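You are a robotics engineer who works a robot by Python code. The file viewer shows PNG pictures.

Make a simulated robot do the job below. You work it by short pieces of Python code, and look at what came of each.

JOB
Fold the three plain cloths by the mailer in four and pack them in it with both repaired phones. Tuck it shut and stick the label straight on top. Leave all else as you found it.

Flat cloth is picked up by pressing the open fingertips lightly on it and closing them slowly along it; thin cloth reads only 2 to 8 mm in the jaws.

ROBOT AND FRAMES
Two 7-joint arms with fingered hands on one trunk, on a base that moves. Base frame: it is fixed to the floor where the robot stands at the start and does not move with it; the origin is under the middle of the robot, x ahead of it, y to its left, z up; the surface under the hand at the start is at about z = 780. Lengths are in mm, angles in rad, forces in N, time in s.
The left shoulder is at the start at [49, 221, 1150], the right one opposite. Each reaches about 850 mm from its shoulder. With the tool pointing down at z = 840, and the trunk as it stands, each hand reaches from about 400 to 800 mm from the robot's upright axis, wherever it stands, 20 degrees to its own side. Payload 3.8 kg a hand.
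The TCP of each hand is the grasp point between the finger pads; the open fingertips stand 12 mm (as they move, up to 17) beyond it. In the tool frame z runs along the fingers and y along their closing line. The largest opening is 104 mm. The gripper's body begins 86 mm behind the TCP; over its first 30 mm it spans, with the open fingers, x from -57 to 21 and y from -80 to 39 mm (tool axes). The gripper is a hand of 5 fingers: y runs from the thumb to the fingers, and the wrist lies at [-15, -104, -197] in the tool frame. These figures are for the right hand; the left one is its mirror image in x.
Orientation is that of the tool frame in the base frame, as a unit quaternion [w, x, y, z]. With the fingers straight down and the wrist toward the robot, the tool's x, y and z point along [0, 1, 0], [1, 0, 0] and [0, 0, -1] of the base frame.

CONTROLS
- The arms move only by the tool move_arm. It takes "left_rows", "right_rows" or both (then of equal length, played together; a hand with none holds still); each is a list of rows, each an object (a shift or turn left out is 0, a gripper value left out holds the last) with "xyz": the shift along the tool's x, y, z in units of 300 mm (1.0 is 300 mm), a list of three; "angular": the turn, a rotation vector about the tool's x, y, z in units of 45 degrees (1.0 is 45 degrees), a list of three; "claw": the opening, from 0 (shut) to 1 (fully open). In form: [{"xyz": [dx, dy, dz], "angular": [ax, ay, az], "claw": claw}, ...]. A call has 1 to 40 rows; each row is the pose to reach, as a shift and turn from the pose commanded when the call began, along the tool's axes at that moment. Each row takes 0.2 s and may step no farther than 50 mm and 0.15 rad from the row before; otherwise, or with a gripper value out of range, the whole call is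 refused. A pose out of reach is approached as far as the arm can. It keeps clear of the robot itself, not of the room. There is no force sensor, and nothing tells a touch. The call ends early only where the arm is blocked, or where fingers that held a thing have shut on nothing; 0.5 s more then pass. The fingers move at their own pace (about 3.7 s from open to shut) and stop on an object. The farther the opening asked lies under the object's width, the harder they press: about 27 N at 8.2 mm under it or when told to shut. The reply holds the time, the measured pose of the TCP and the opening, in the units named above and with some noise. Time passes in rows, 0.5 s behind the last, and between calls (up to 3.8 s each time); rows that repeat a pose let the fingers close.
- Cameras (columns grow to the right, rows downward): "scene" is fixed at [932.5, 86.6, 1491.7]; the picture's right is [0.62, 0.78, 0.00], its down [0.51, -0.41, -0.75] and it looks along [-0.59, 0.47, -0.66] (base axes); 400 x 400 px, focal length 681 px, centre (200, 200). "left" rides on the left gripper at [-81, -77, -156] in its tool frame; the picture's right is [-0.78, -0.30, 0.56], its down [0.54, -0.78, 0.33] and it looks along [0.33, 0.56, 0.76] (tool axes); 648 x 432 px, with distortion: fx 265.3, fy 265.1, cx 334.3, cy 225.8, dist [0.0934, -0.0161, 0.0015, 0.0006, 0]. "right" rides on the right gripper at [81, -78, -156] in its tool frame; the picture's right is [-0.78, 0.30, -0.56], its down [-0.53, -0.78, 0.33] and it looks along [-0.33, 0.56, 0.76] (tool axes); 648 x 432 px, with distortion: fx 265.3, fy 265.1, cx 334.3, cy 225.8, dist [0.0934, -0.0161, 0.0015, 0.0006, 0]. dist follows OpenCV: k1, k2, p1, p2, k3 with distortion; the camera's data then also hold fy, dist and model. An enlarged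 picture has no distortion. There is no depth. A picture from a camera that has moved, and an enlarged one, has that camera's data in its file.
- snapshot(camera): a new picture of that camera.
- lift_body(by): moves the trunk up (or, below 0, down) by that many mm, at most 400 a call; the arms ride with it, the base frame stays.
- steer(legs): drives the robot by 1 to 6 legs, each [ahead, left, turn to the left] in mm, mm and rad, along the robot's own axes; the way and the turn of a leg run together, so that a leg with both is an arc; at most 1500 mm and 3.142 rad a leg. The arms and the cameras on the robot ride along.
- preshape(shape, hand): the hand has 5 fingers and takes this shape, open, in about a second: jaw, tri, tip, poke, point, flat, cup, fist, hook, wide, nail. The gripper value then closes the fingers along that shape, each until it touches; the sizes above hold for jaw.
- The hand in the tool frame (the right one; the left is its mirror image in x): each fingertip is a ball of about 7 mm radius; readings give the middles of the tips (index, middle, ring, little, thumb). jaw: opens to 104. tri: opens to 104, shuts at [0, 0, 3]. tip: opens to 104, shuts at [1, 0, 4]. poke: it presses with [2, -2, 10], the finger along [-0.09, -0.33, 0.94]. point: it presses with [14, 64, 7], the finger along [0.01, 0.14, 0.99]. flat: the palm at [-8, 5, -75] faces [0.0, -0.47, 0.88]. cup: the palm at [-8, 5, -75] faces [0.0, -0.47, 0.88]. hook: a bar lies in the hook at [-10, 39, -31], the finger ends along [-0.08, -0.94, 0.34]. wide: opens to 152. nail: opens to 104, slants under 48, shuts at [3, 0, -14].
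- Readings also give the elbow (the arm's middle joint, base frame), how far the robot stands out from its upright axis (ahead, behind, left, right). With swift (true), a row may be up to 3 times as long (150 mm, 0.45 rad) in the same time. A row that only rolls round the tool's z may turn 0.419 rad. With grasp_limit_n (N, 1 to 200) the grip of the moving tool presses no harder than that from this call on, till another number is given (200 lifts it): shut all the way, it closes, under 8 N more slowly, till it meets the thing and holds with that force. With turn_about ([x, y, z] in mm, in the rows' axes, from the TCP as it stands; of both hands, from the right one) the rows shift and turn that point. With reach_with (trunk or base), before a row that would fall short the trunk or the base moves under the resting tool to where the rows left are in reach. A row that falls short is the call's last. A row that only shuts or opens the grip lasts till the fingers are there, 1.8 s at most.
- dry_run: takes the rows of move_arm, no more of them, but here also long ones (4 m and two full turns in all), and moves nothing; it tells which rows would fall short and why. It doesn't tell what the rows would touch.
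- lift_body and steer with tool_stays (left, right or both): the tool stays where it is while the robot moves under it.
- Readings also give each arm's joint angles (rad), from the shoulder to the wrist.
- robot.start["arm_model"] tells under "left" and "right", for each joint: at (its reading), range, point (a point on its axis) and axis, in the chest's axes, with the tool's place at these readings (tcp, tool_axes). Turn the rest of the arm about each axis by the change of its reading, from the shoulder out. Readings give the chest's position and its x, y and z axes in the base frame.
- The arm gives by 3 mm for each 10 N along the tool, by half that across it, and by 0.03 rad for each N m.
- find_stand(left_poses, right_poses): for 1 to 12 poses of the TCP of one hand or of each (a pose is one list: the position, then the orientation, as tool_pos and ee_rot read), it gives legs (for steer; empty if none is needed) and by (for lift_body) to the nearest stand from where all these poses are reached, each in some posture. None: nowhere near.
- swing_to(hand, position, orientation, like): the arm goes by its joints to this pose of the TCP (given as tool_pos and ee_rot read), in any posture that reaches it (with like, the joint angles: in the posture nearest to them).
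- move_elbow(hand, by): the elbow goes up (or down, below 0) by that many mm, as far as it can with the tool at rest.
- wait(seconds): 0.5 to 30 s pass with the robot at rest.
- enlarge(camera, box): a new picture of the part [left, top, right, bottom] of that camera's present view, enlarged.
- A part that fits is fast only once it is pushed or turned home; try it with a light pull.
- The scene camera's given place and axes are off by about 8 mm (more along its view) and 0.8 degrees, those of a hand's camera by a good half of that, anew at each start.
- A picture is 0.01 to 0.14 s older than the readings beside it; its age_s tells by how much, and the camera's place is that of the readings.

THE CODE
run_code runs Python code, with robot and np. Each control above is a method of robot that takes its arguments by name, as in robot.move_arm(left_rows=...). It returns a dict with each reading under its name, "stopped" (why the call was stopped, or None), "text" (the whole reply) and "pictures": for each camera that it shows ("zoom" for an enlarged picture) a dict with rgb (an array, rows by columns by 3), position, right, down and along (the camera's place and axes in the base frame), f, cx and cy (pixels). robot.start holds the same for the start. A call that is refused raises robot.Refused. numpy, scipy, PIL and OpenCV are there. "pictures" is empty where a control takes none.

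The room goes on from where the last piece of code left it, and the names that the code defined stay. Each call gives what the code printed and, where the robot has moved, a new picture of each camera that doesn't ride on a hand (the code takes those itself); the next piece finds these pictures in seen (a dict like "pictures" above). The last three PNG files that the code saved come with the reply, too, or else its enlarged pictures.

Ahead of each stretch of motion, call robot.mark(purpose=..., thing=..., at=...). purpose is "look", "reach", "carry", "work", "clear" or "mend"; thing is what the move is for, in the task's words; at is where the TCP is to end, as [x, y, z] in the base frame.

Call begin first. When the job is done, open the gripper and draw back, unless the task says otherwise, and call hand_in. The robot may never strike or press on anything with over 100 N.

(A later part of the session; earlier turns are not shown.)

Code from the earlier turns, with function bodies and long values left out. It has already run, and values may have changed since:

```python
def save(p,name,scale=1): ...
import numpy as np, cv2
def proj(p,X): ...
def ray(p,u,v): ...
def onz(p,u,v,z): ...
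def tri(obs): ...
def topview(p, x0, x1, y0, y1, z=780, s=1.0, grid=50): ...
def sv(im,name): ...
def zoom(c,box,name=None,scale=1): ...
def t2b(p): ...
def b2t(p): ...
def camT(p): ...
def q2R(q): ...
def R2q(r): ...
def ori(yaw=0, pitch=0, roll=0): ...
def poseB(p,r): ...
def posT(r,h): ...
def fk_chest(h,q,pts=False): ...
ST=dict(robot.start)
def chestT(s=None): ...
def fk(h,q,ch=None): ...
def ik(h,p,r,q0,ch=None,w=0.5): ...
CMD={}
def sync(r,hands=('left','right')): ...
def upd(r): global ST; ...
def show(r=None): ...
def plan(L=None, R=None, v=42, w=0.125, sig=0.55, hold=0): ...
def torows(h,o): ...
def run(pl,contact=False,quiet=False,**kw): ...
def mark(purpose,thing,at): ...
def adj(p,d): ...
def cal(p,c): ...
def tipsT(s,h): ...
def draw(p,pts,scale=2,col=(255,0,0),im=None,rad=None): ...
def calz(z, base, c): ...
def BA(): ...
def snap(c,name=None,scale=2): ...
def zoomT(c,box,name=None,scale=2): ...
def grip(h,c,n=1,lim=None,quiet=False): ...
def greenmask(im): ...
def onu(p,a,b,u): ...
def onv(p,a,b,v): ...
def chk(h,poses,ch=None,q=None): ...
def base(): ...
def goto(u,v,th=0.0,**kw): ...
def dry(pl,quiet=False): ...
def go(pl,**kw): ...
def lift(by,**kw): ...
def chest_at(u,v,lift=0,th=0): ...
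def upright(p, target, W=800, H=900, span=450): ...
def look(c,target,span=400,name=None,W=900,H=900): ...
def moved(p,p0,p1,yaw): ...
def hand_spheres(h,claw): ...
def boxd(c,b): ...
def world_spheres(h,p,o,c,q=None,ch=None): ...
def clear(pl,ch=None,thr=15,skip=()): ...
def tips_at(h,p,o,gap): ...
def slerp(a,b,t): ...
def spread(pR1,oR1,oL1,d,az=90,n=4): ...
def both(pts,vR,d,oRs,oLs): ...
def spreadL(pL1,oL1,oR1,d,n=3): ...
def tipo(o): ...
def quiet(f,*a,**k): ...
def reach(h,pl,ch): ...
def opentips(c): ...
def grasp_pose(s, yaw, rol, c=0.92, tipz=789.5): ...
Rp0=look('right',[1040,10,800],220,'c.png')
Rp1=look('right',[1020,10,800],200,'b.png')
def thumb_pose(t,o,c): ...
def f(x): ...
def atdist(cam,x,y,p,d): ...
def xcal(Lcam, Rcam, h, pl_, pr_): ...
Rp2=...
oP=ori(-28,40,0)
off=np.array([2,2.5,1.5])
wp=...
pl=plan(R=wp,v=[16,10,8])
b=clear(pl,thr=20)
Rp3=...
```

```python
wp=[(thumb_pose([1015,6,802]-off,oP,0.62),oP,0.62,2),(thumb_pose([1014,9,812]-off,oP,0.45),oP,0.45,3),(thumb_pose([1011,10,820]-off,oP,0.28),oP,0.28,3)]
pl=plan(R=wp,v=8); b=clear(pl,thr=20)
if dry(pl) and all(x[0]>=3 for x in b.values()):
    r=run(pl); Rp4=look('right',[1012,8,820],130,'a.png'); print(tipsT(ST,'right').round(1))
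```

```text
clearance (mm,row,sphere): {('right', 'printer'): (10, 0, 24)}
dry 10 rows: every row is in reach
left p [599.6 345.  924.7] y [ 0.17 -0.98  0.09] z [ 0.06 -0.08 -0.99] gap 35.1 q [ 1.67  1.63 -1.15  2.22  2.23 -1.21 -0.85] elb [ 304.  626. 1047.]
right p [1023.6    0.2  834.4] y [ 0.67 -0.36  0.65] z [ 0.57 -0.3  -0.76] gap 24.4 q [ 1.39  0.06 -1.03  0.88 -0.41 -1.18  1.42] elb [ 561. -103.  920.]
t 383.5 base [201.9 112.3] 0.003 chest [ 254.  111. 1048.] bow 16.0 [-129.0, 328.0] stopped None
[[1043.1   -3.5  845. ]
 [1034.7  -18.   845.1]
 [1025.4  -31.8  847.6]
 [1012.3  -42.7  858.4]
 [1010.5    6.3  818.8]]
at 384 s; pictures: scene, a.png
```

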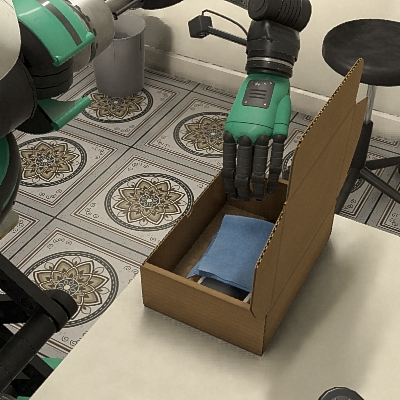

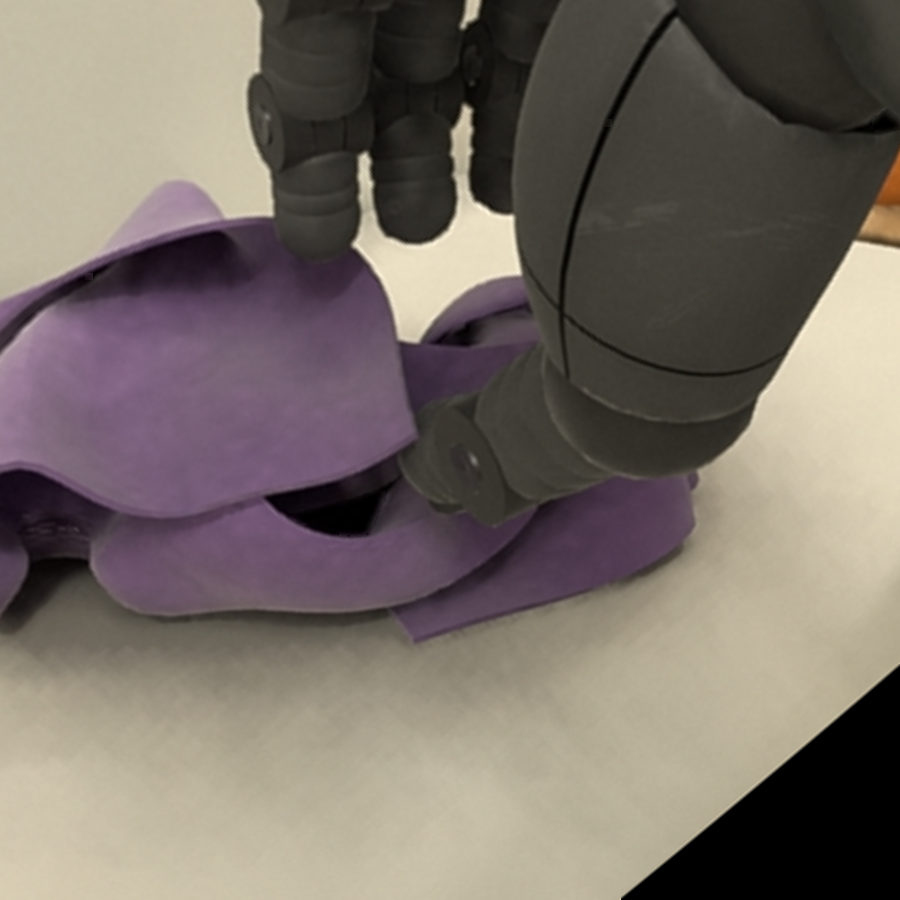

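```python
T=tipsT(ST,'right'); print(Rp4['position'].round(1),T[4].round(1))
for z in (820,824,828,832): print(z,onz(Rp4,415,437,z).round(1),onz(Rp4,400,345,z+8).round(1),onz(Rp4,266,497,z-8).round(1))
Z=look('right',[1012,10,824],60,'a.png'); sv(draw(Z,T[4:],1,rad=7),'a.png')
Sx=snap('scene'); print(proj(Sx,[1012,10,824]))
print('flat corner now',onz(Rp4,414,641,783.5).round(1),'before',onz(Rp3,428,555,783.5).round(1))
print('corner in Rp3',tri([(Rp3,477,489),(Rp1,495,466),(Rp0,471,517)]))
```

```text
[925.  139.2 902.7] [1010.5    6.3  818.8]
820 [1018.6    7.4  820. ] [1029.5   -4.3  828. ] [1034.8   22.8  812. ]
824 [1014.    13.8  824. ] [1023.9    3.4  832. ] [1030.    27.9  816. ]
828 [1009.5   20.2  828. ] [1018.3   11.1  836. ] [1025.1   33.   820. ]
832 [1005.    26.5  832. ] [1012.7   18.7  840. ] [1020.3   38.2  824. ]
[495.5  635.07]
flat corner now [1018.7    8.3  783.5] before [1017.6    8.1  783.5]
corner in Rp3 (array([1007.72,    7.28,  798.44]), array([2.32, 1.05, 3.26]))
at 384 s; pictures: a.png
```

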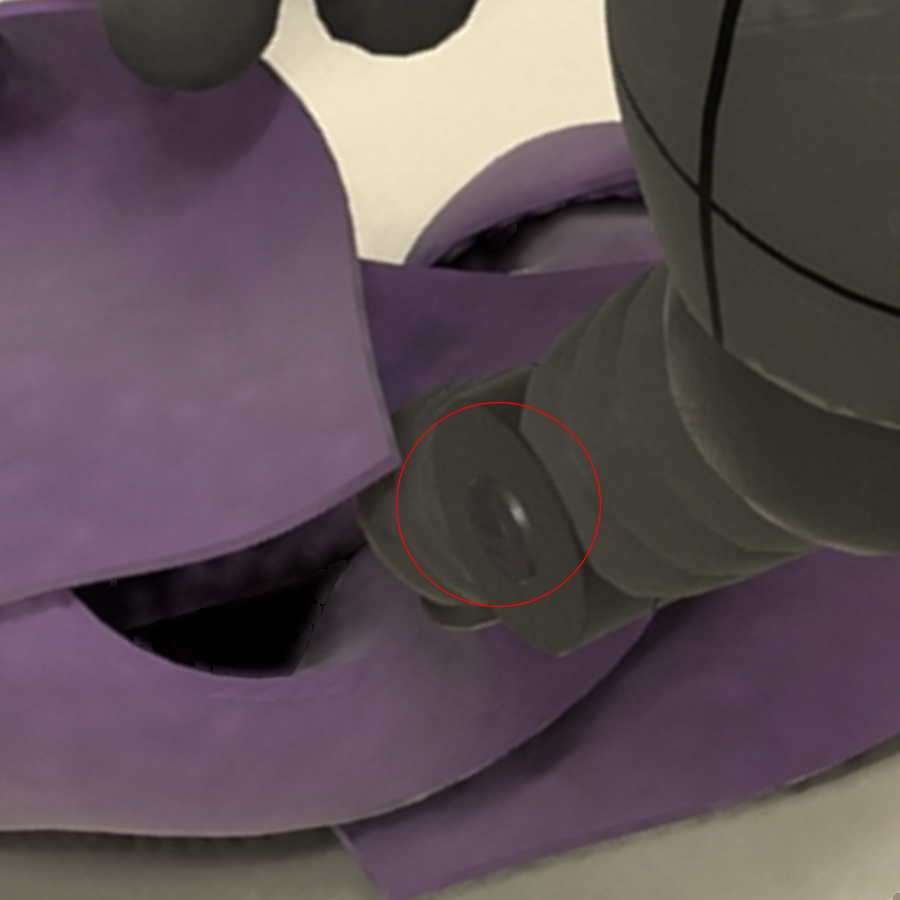

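```python
t0=np.array([1010,6.5,819.5]); oa=ori(-5,36,0); ob=ori(0,29,0)
wp=[(thumb_pose(t0,oa,0.3),oa,0.3,3),(thumb_pose(t0+[1,1,0],ob,0.14),ob,0.14,4)]
pl=plan(R=wp,v=8); b=clear(pl,thr=20)
if dry(pl) and all(x[0]>=5 for x in b.values()):
    r=run(pl); Rp5=look('right',[1018,10,824],110,'a.png'); print(tipsT(ST,'right').round(1))
```

```text
clearance (mm,row,sphere): {('right', 'printer'): (14, 3, 24)}
dry 9 rows: every row is in reach
left p [599.5 345.1 924.6] y [ 0.17 -0.98  0.09] z [ 0.06 -0.08 -0.99] gap 35.1 q [ 1.67  1.63 -1.15  2.22  2.23 -1.21 -0.85] elb [ 304.  626. 1047.]
right p [1023.     7.3  829. ] y [ 0.88 -0.    0.48] z [ 0.48 -0.   -0.88] gap 13.3 q [ 1.38  0.31 -0.98  1.1   0.17 -0.83  0.89] elb [ 555. -174.  921.]
t 385.8 base [201.9 112.3] 0.003 chest [ 254.  111. 1048.] bow 16.0 [-129.0, 328.0] stopped None
[[1034.4   13.   831.8]
 [1034.9   -3.6  831.8]
 [1031.9  -20.2  832.8]
 [1028.5  -36.4  845.8]
 [1019.1    8.6  826.9]]
at 386 s; pictures: scene, a.png
```

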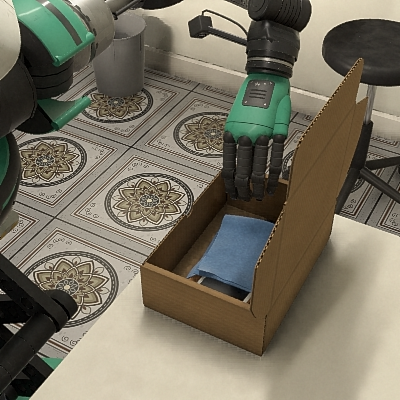

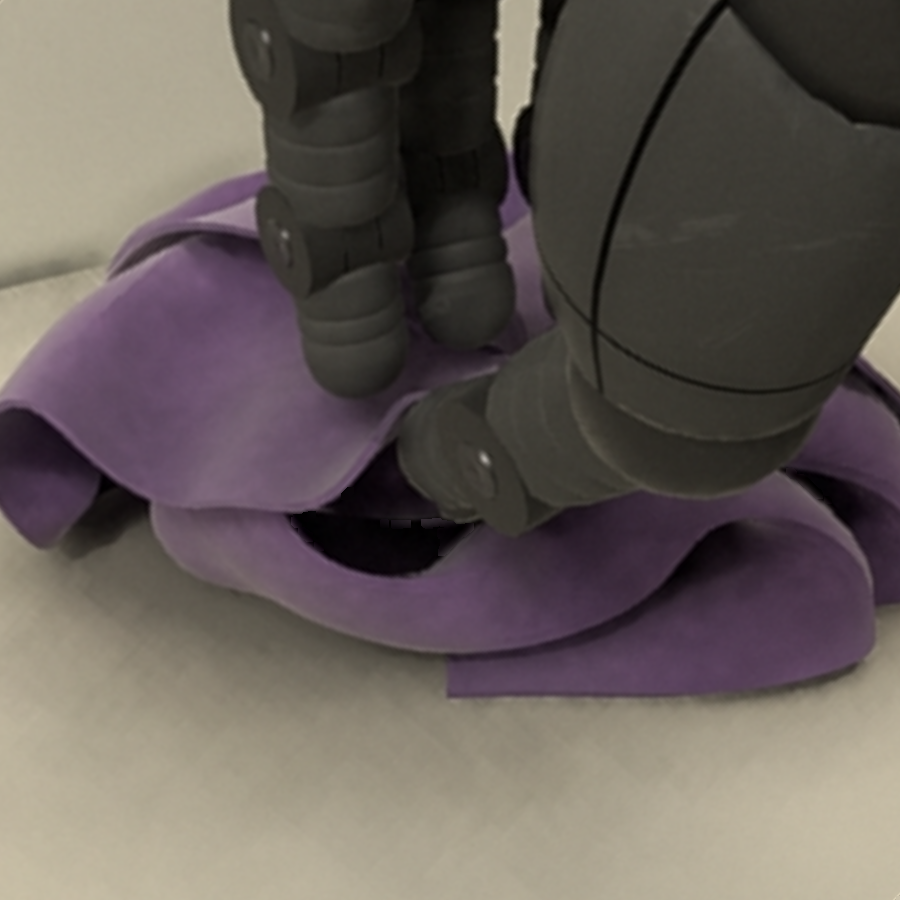

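```python
p,o=CMD['right']; p1=p+[3,1,-4]
pl={'right':[(p+(p1-p)*0.6,o,0.12),(p1,o,0.0)]+[(p1,o,0.0)]*4}
r=run(pl,grasp_limit_n=12); Rp6=look('right',[1022,10,824],90,'a.png'); print(ST['right_fingertips'])
```

```text
left p [599.5 345.  924.7] y [ 0.17 -0.98  0.09] z [ 0.06 -0.08 -0.99] gap 35.1 q [ 1.67  1.63 -1.15  2.22  2.23 -1.21 -0.85] elb [ 304.  626. 1047.]
right p [1025.8    8.7  825. ] y [ 0.88 -0.01  0.48] z [ 0.48 -0.01 -0.88] gap 0.0 q [ 1.38  0.29 -0.98  1.07  0.16 -0.82  0.89] elb [ 556. -170.  921.]
t 387.8 base [201.9 112.3] 0.003 chest [ 254.  111. 1048.] bow 16.0 [-129.0, 328.0] stopped None
[[6.5, 2.8, 4.3], [-10.4, 1.2, 3.3], [-27.3, -0.9, -0.3], [-41.7, 2.1, -12.5], [-3.6, -6.2, 2.8]]
at 388 s; pictures: scene, a.png
```

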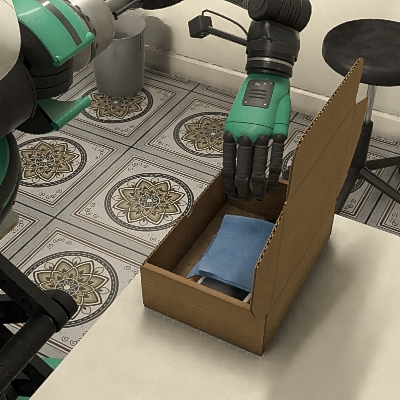

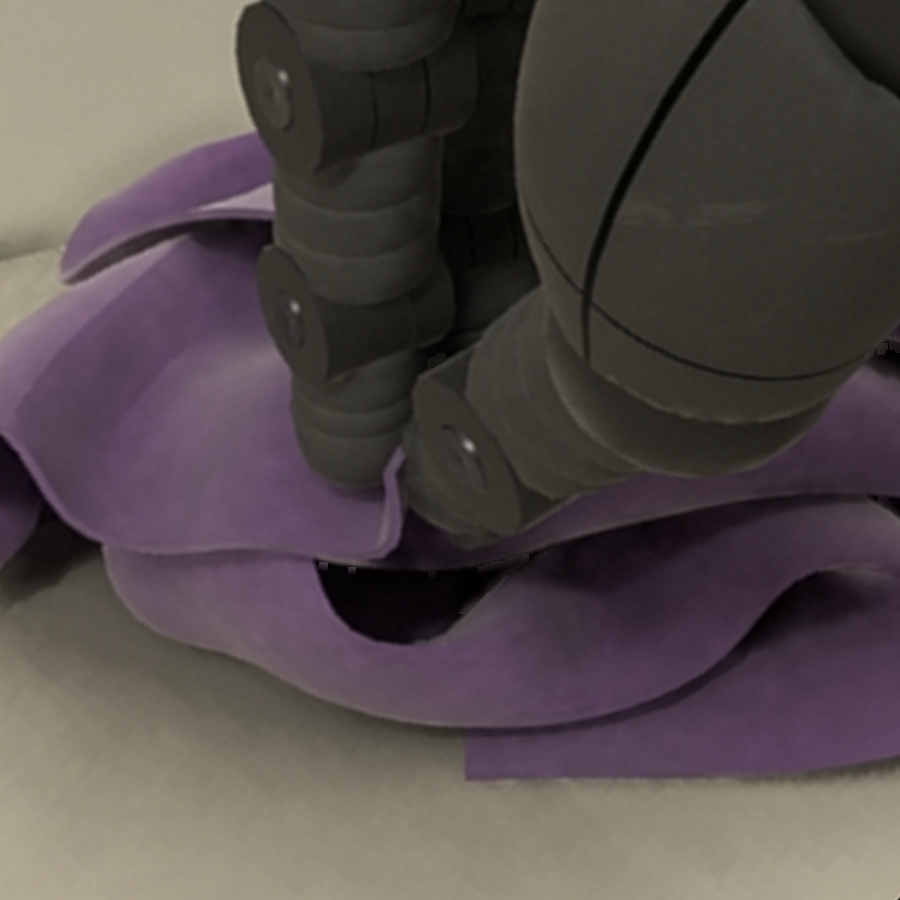

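```python
mark('carry','purple cloth',[905,80,1090])
pl=plan(R=[([1024,11,840],ori(0,29,0),0),([1018,22,890],ori(3,29,3),0)],v=[6,14]); b=clear(pl,thr=20)
r=go(pl); Rp7=look('right',[1018,22,875],110,'a.png'); look('right',[1020,10,840],260,'b.png'); print(ST['right_fingertips'])
```

```text
clearance (mm,row,sphere): ok
left p [599.5 345.1 924.7] y [ 0.17 -0.98  0.09] z [ 0.06 -0.08 -0.99] gap 35.1 q [ 1.67  1.63 -1.15  2.22  2.23 -1.21 -0.85] elb [ 304.  626. 1047.]
right p [1017.4   21.9  890.1] y [0.87 0.05 0.49] z [ 0.48  0.08 -0.87] gap 0.0 q [ 1.45  0.35 -0.96  1.18  0.35 -0.86  0.77] elb [ 560. -185.  943.]
t 390.6 base [201.9 112.3] 0.003 chest [ 254.  111. 1048.] bow 16.1 [-129.0, 328.0] stopped None
[[5.6, 3.4, 4.7], [-11.1, 2.8, 3.4], [-27.3, -0.9, -0.3], [-41.7, 2.1, -12.5], [-3.2, -4.1, 3.2]]
at 391 s; pictures: scene, a.png, b.png
```

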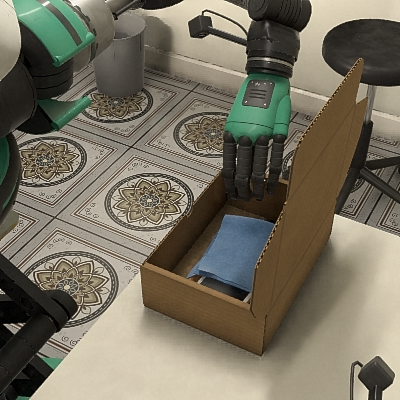

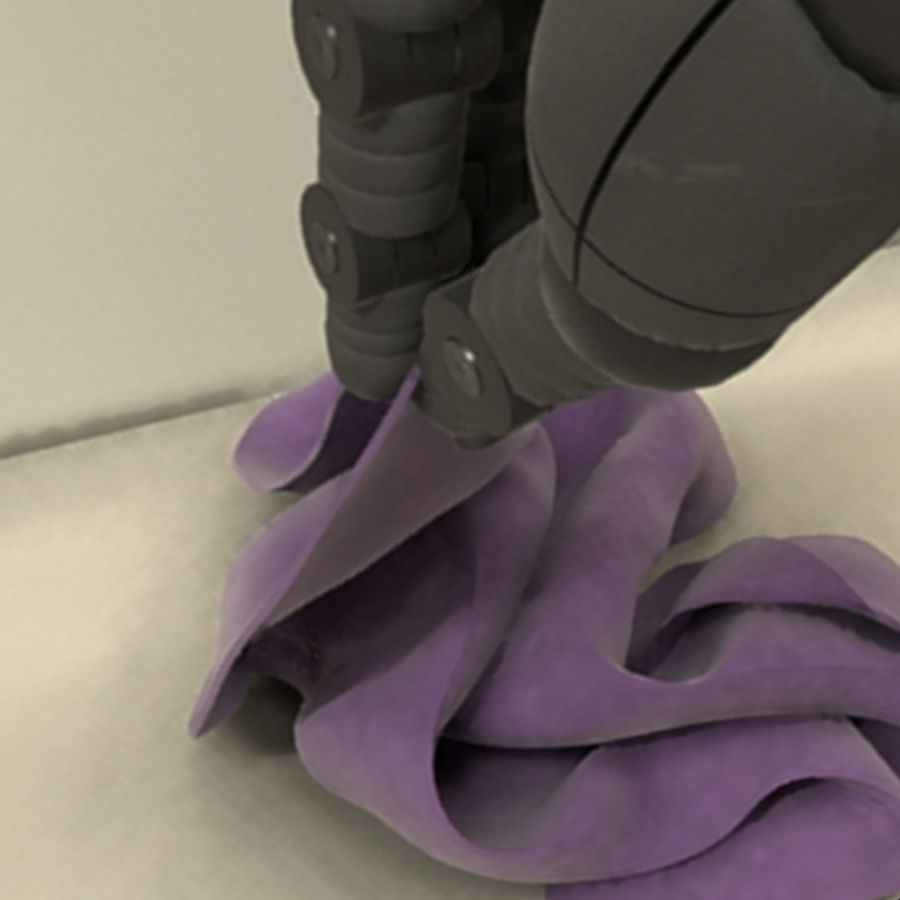

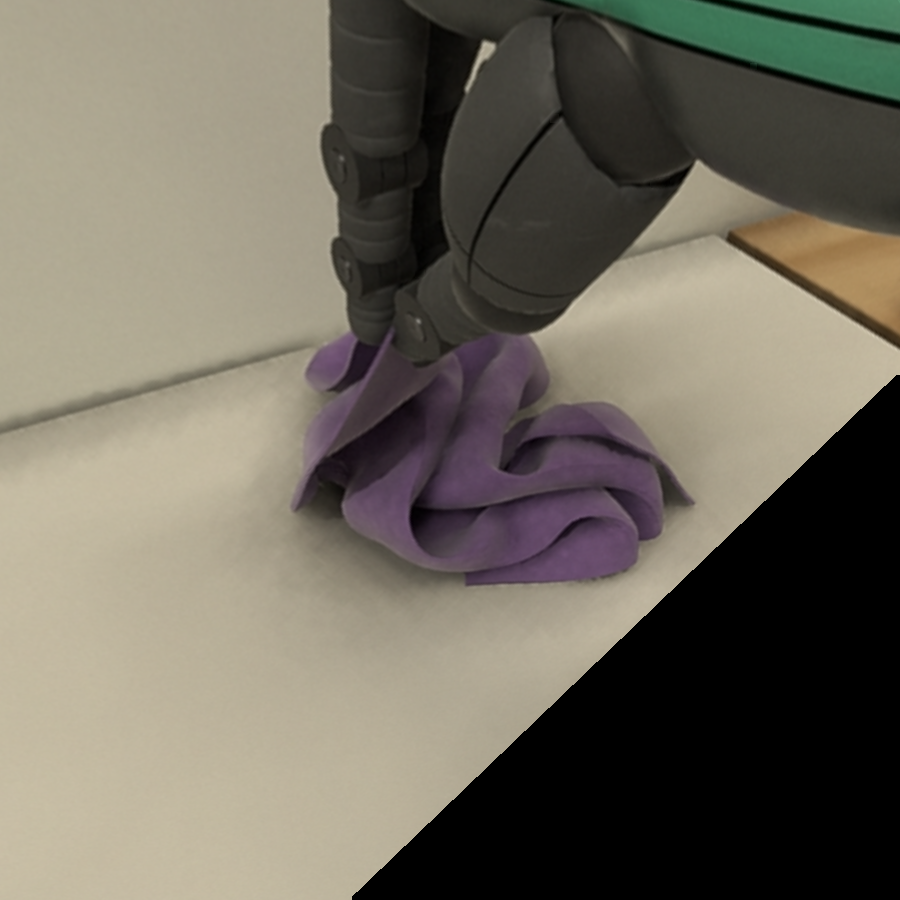

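```python
wp=[([1005,42,970],ori(8,30,8),0),([980,65,1040],ori(15,31,14),0),([935,78,1092],ori(20,30,18),0)]
pl=plan(R=wp,v=[22,26,26]); b=clear(pl,thr=25)
if dry(pl) and all(x[0]>=8 for x in b.values()):
    r=run(pl,quiet=True); lift(100); snap('right','b.png'); look('right',posT(ST,'right')[0]-[0,0,15],90,'a.png'); print(ST['right_fingertips'])
```

```text
clearance (mm,row,sphere): ok
dry 12 rows: every row is in reach
left p [ 600.5  345.2 1023.6] y [ 0.17 -0.98  0.09] z [ 0.06 -0.08 -0.99] gap 35.1 q [ 1.    1.47 -0.65  2.09  2.12 -1.25 -0.85] elb [ 303.  621. 1138.]
right p [ 936.9   76.7 1190. ] y [0.82 0.3  0.5 ] z [ 0.34  0.45 -0.83] gap 0.0 q [ 1.46  0.19 -0.48  1.11  0.88 -1.07  0.13] elb [ 540. -151. 1105.]
t 395.5 base [202.  112.3] 0.003 chest [ 214.  111. 1157.] bow 7.9 [-229.0, 228.0] stopped None
[[5.6, 3.4, 4.7], [-11.1, 2.8, 3.4], [-27.3, -0.9, -0.3], [-41.7, 2.1, -12.5], [-3.2, -4.1, 3.2]]
at 397 s; pictures: scene, b.png, a.png
```

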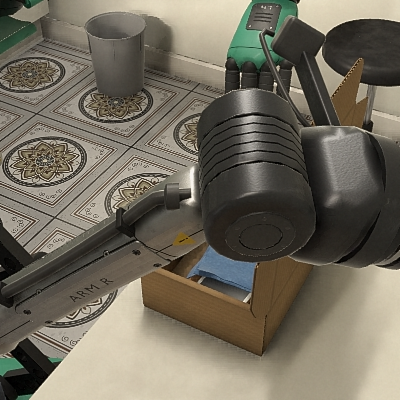

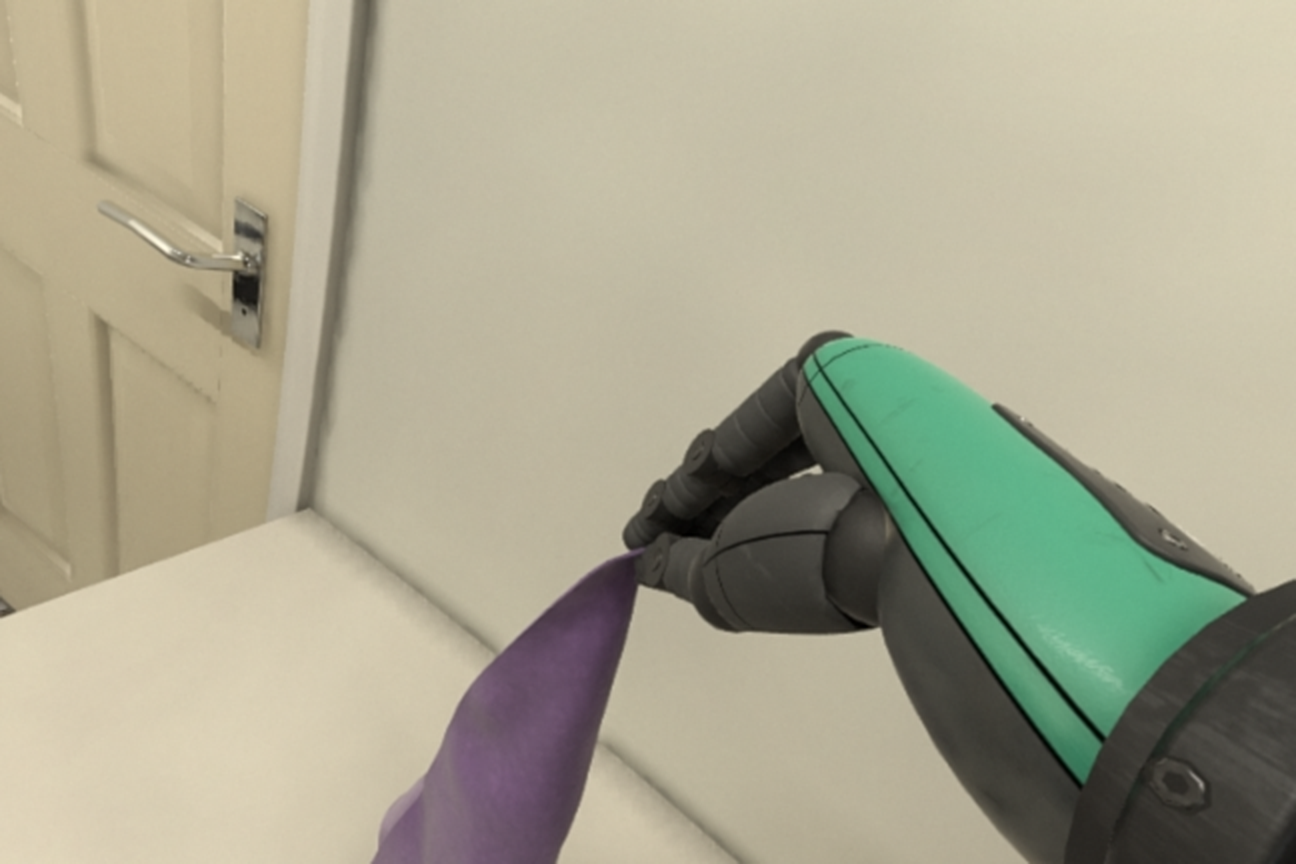

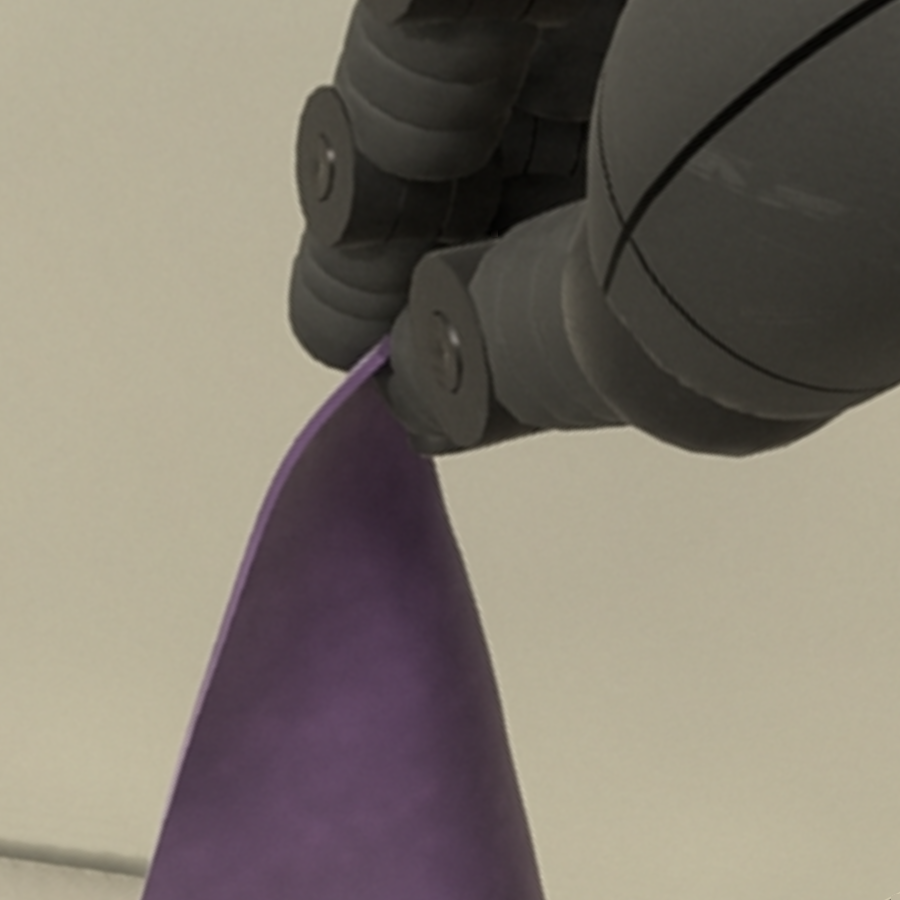

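```python
mark('carry','purple cloth',[595,-80,1160])
pl=plan(R=[([835,75,1185],ori(20,20,26),0),([745,15,1160],ori(20,10,30),0)],v=34); b=clear(pl,thr=25)
if dry(pl) and all(x[0]>=8 for x in b.values()):
    r=run(pl,quiet=True); goto(44,15,0)
```

```text
clearance (mm,row,sphere): ok
dry 8 rows: every row is in reach
left p [ 442.3  250.3 1024.4] y [ 0.17 -0.98  0.09] z [ 0.06 -0.08 -0.99] gap 35.1 q [ 1.    1.47 -0.65  2.09  2.12 -1.25 -0.84] elb [ 145.  526. 1139.]
right p [ 586.6  -79.7 1160.9] y [0.92 0.34 0.18] z [-0.03  0.53 -0.85] gap 0.0 q [ 1.15  0.46 -0.27  1.8   1.16 -1.62  0.54] elb [ 336. -328. 1036.]
t 401.4 base [49.7 17.3] 0.004 chest [  56.   16. 1157.] bow 7.9 [-229.0, 227.0] stopped None
at 401 s; pictures: scene
```

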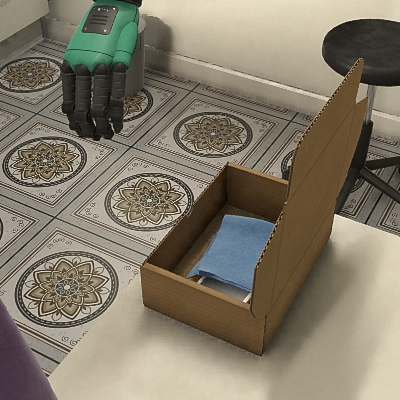

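```python
pR=posT(ST,'right')[0]; Lh0=look('left',pR-[0,0,175],450,'a.png'); Rh2=look('right',pR-[25,-15,240],220,'b.png'); snap('right','c.png'); print(pR)
```

```text
[ 586.57  -79.67 1160.9 ]
at 404 s; pictures: a.png, b.png, c.png
```

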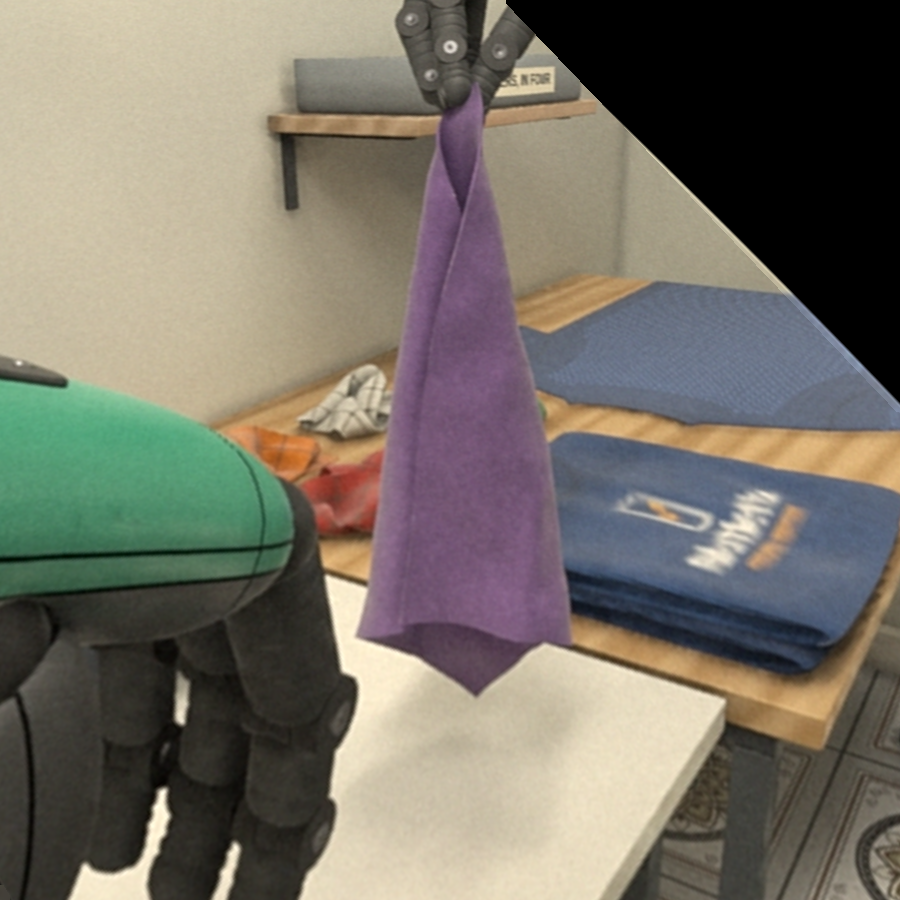

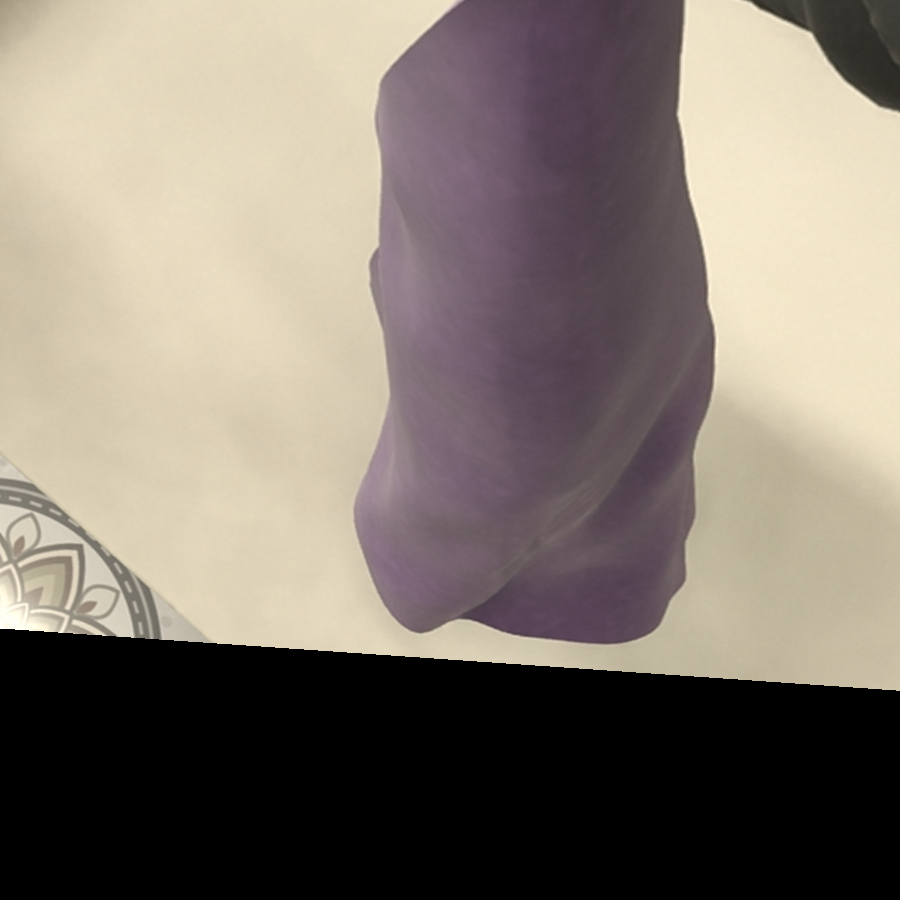

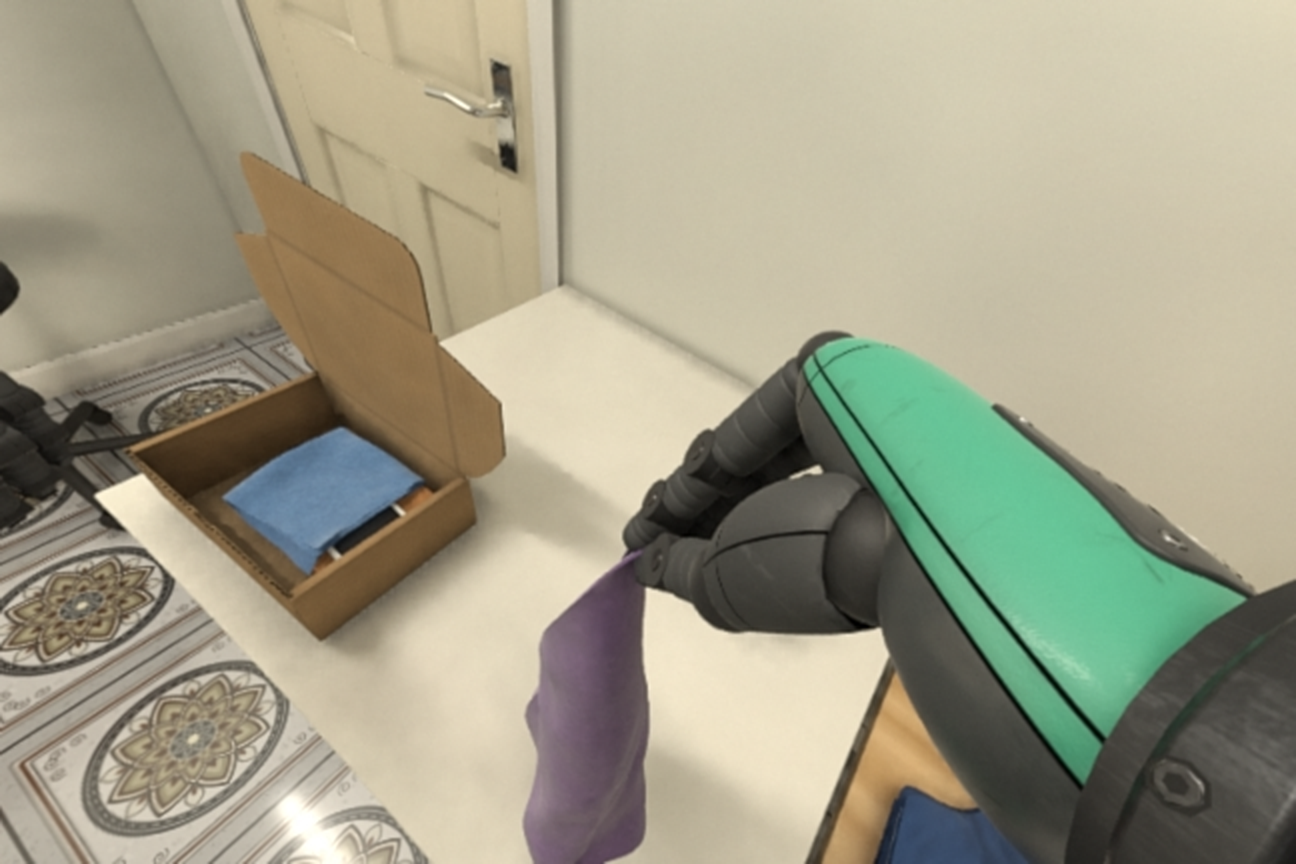

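```python
Lz1=look('left',[605,-45,910],130,'a.png'); Lz2=look('left',pR-[0,0,70],170,'b.png'); Rz1=look('right',[600,-50,910],140,'c.png')
for xy in [(400,625),(358,637),(570,643),(477,695),(460,622),(520,642)]: print(xy,[onv(Lh0,*xy,vv).round() for vv in (-40,-80)])
```

```text
(400, 625) [array([592., -40., 904.]), array([619., -80., 875.])]
(358, 637) [array([618., -40., 888.]), array([649., -80., 858.])]
(570, 643) [array([499., -40., 924.]), array([517., -80., 897.])]
(477, 695) [array([547., -40., 879.]), array([570., -80., 847.])]
(460, 622) [array([556., -40., 917.]), array([581., -80., 889.])]
(520, 642) [array([524., -40., 916.]), array([544., -80., 888.])]
at 410 s; pictures: a.png, b.png, c.png
```

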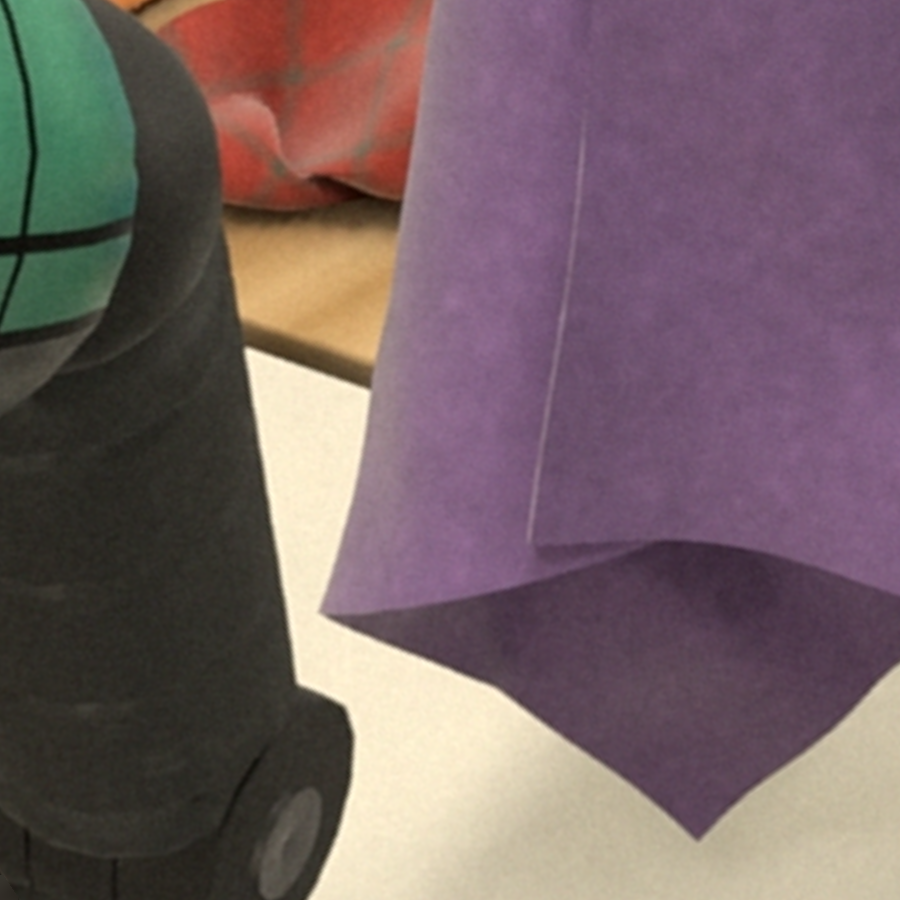

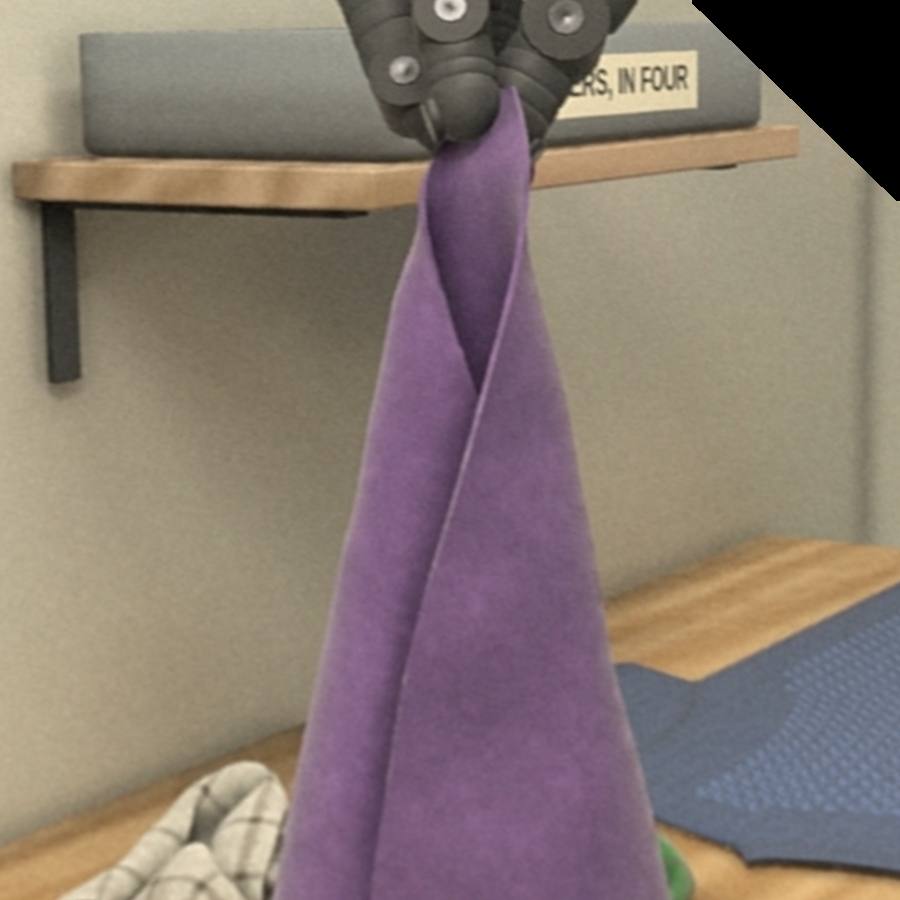

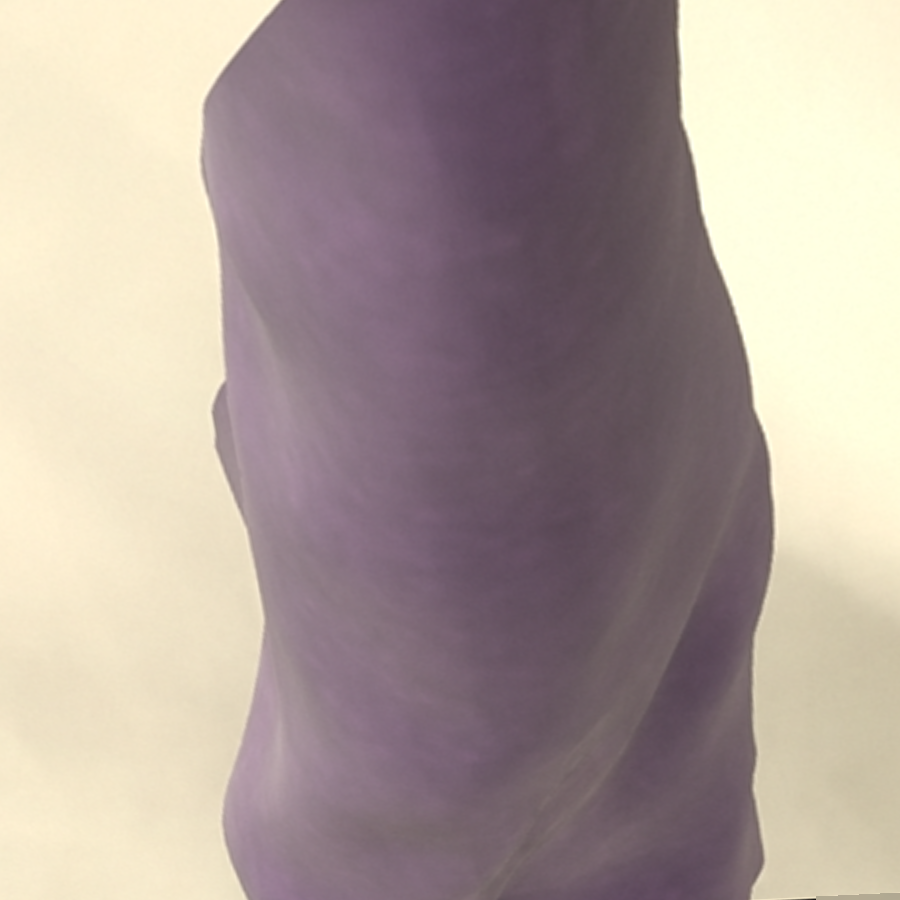

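```python
oL=ori(-25,0,-72); cE=np.array([530,-135,905.]); pre=cE-oL.apply([0,0,95]); print(pre)
mark('reach','purple cloth, second corner',cE)
pl=plan(L=[([500,110,1000],ori(-50,3,-35),0.3),(pre,oL,0.25)],R=[([572,-130,1160],ori(50,8,22),0),([555,-168,1160],ori(80,5,14),0)],v=[38,30],w=0.11); b=clear(pl,thr=25)
if dry(pl) and all(x[0]>=10 for x in b.values()):
    r=run(pl)
```

```text
[568.18 -53.11 934.36]
clearance (mm,row,sphere): ok
dry 16 rows: every row is in reach
left p [566.9 -54.2 934. ] y [ 0.91 -0.42  0.  ] z [-0.4  -0.86 -0.31] gap 25.5 q [ 0.9   0.52 -0.92  1.5   1.95 -0.71  0.25] elb [290. 362. 972.]
right p [ 554.5 -169.3 1160.9] y [0.18 0.98 0.09] z [-0.22  0.13 -0.97] gap 0.0 q [ 1.58  0.66 -0.71  1.23  1.91 -1.89 -0.56] elb [ 340. -368. 1143.]
t 414.9 base [49.7 17.4] 0.004 chest [  56.   16. 1157.] bow 7.8 [-229.0, 227.0] stopped None
at 415 s; pictures: scene
```

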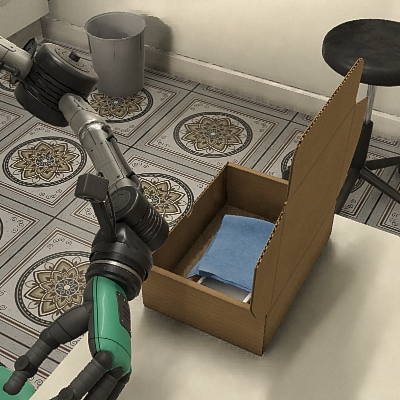

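```python
pR=posT(ST,'right')[0]; La=look('left',cE+[0,-10,20],260,'a.png'); Ra=look('right',cE+[0,-10,20],220,'b.png'); snap('left','c.png');
```

```text
at 417 s; pictures: a.png, b.png, c.png
```

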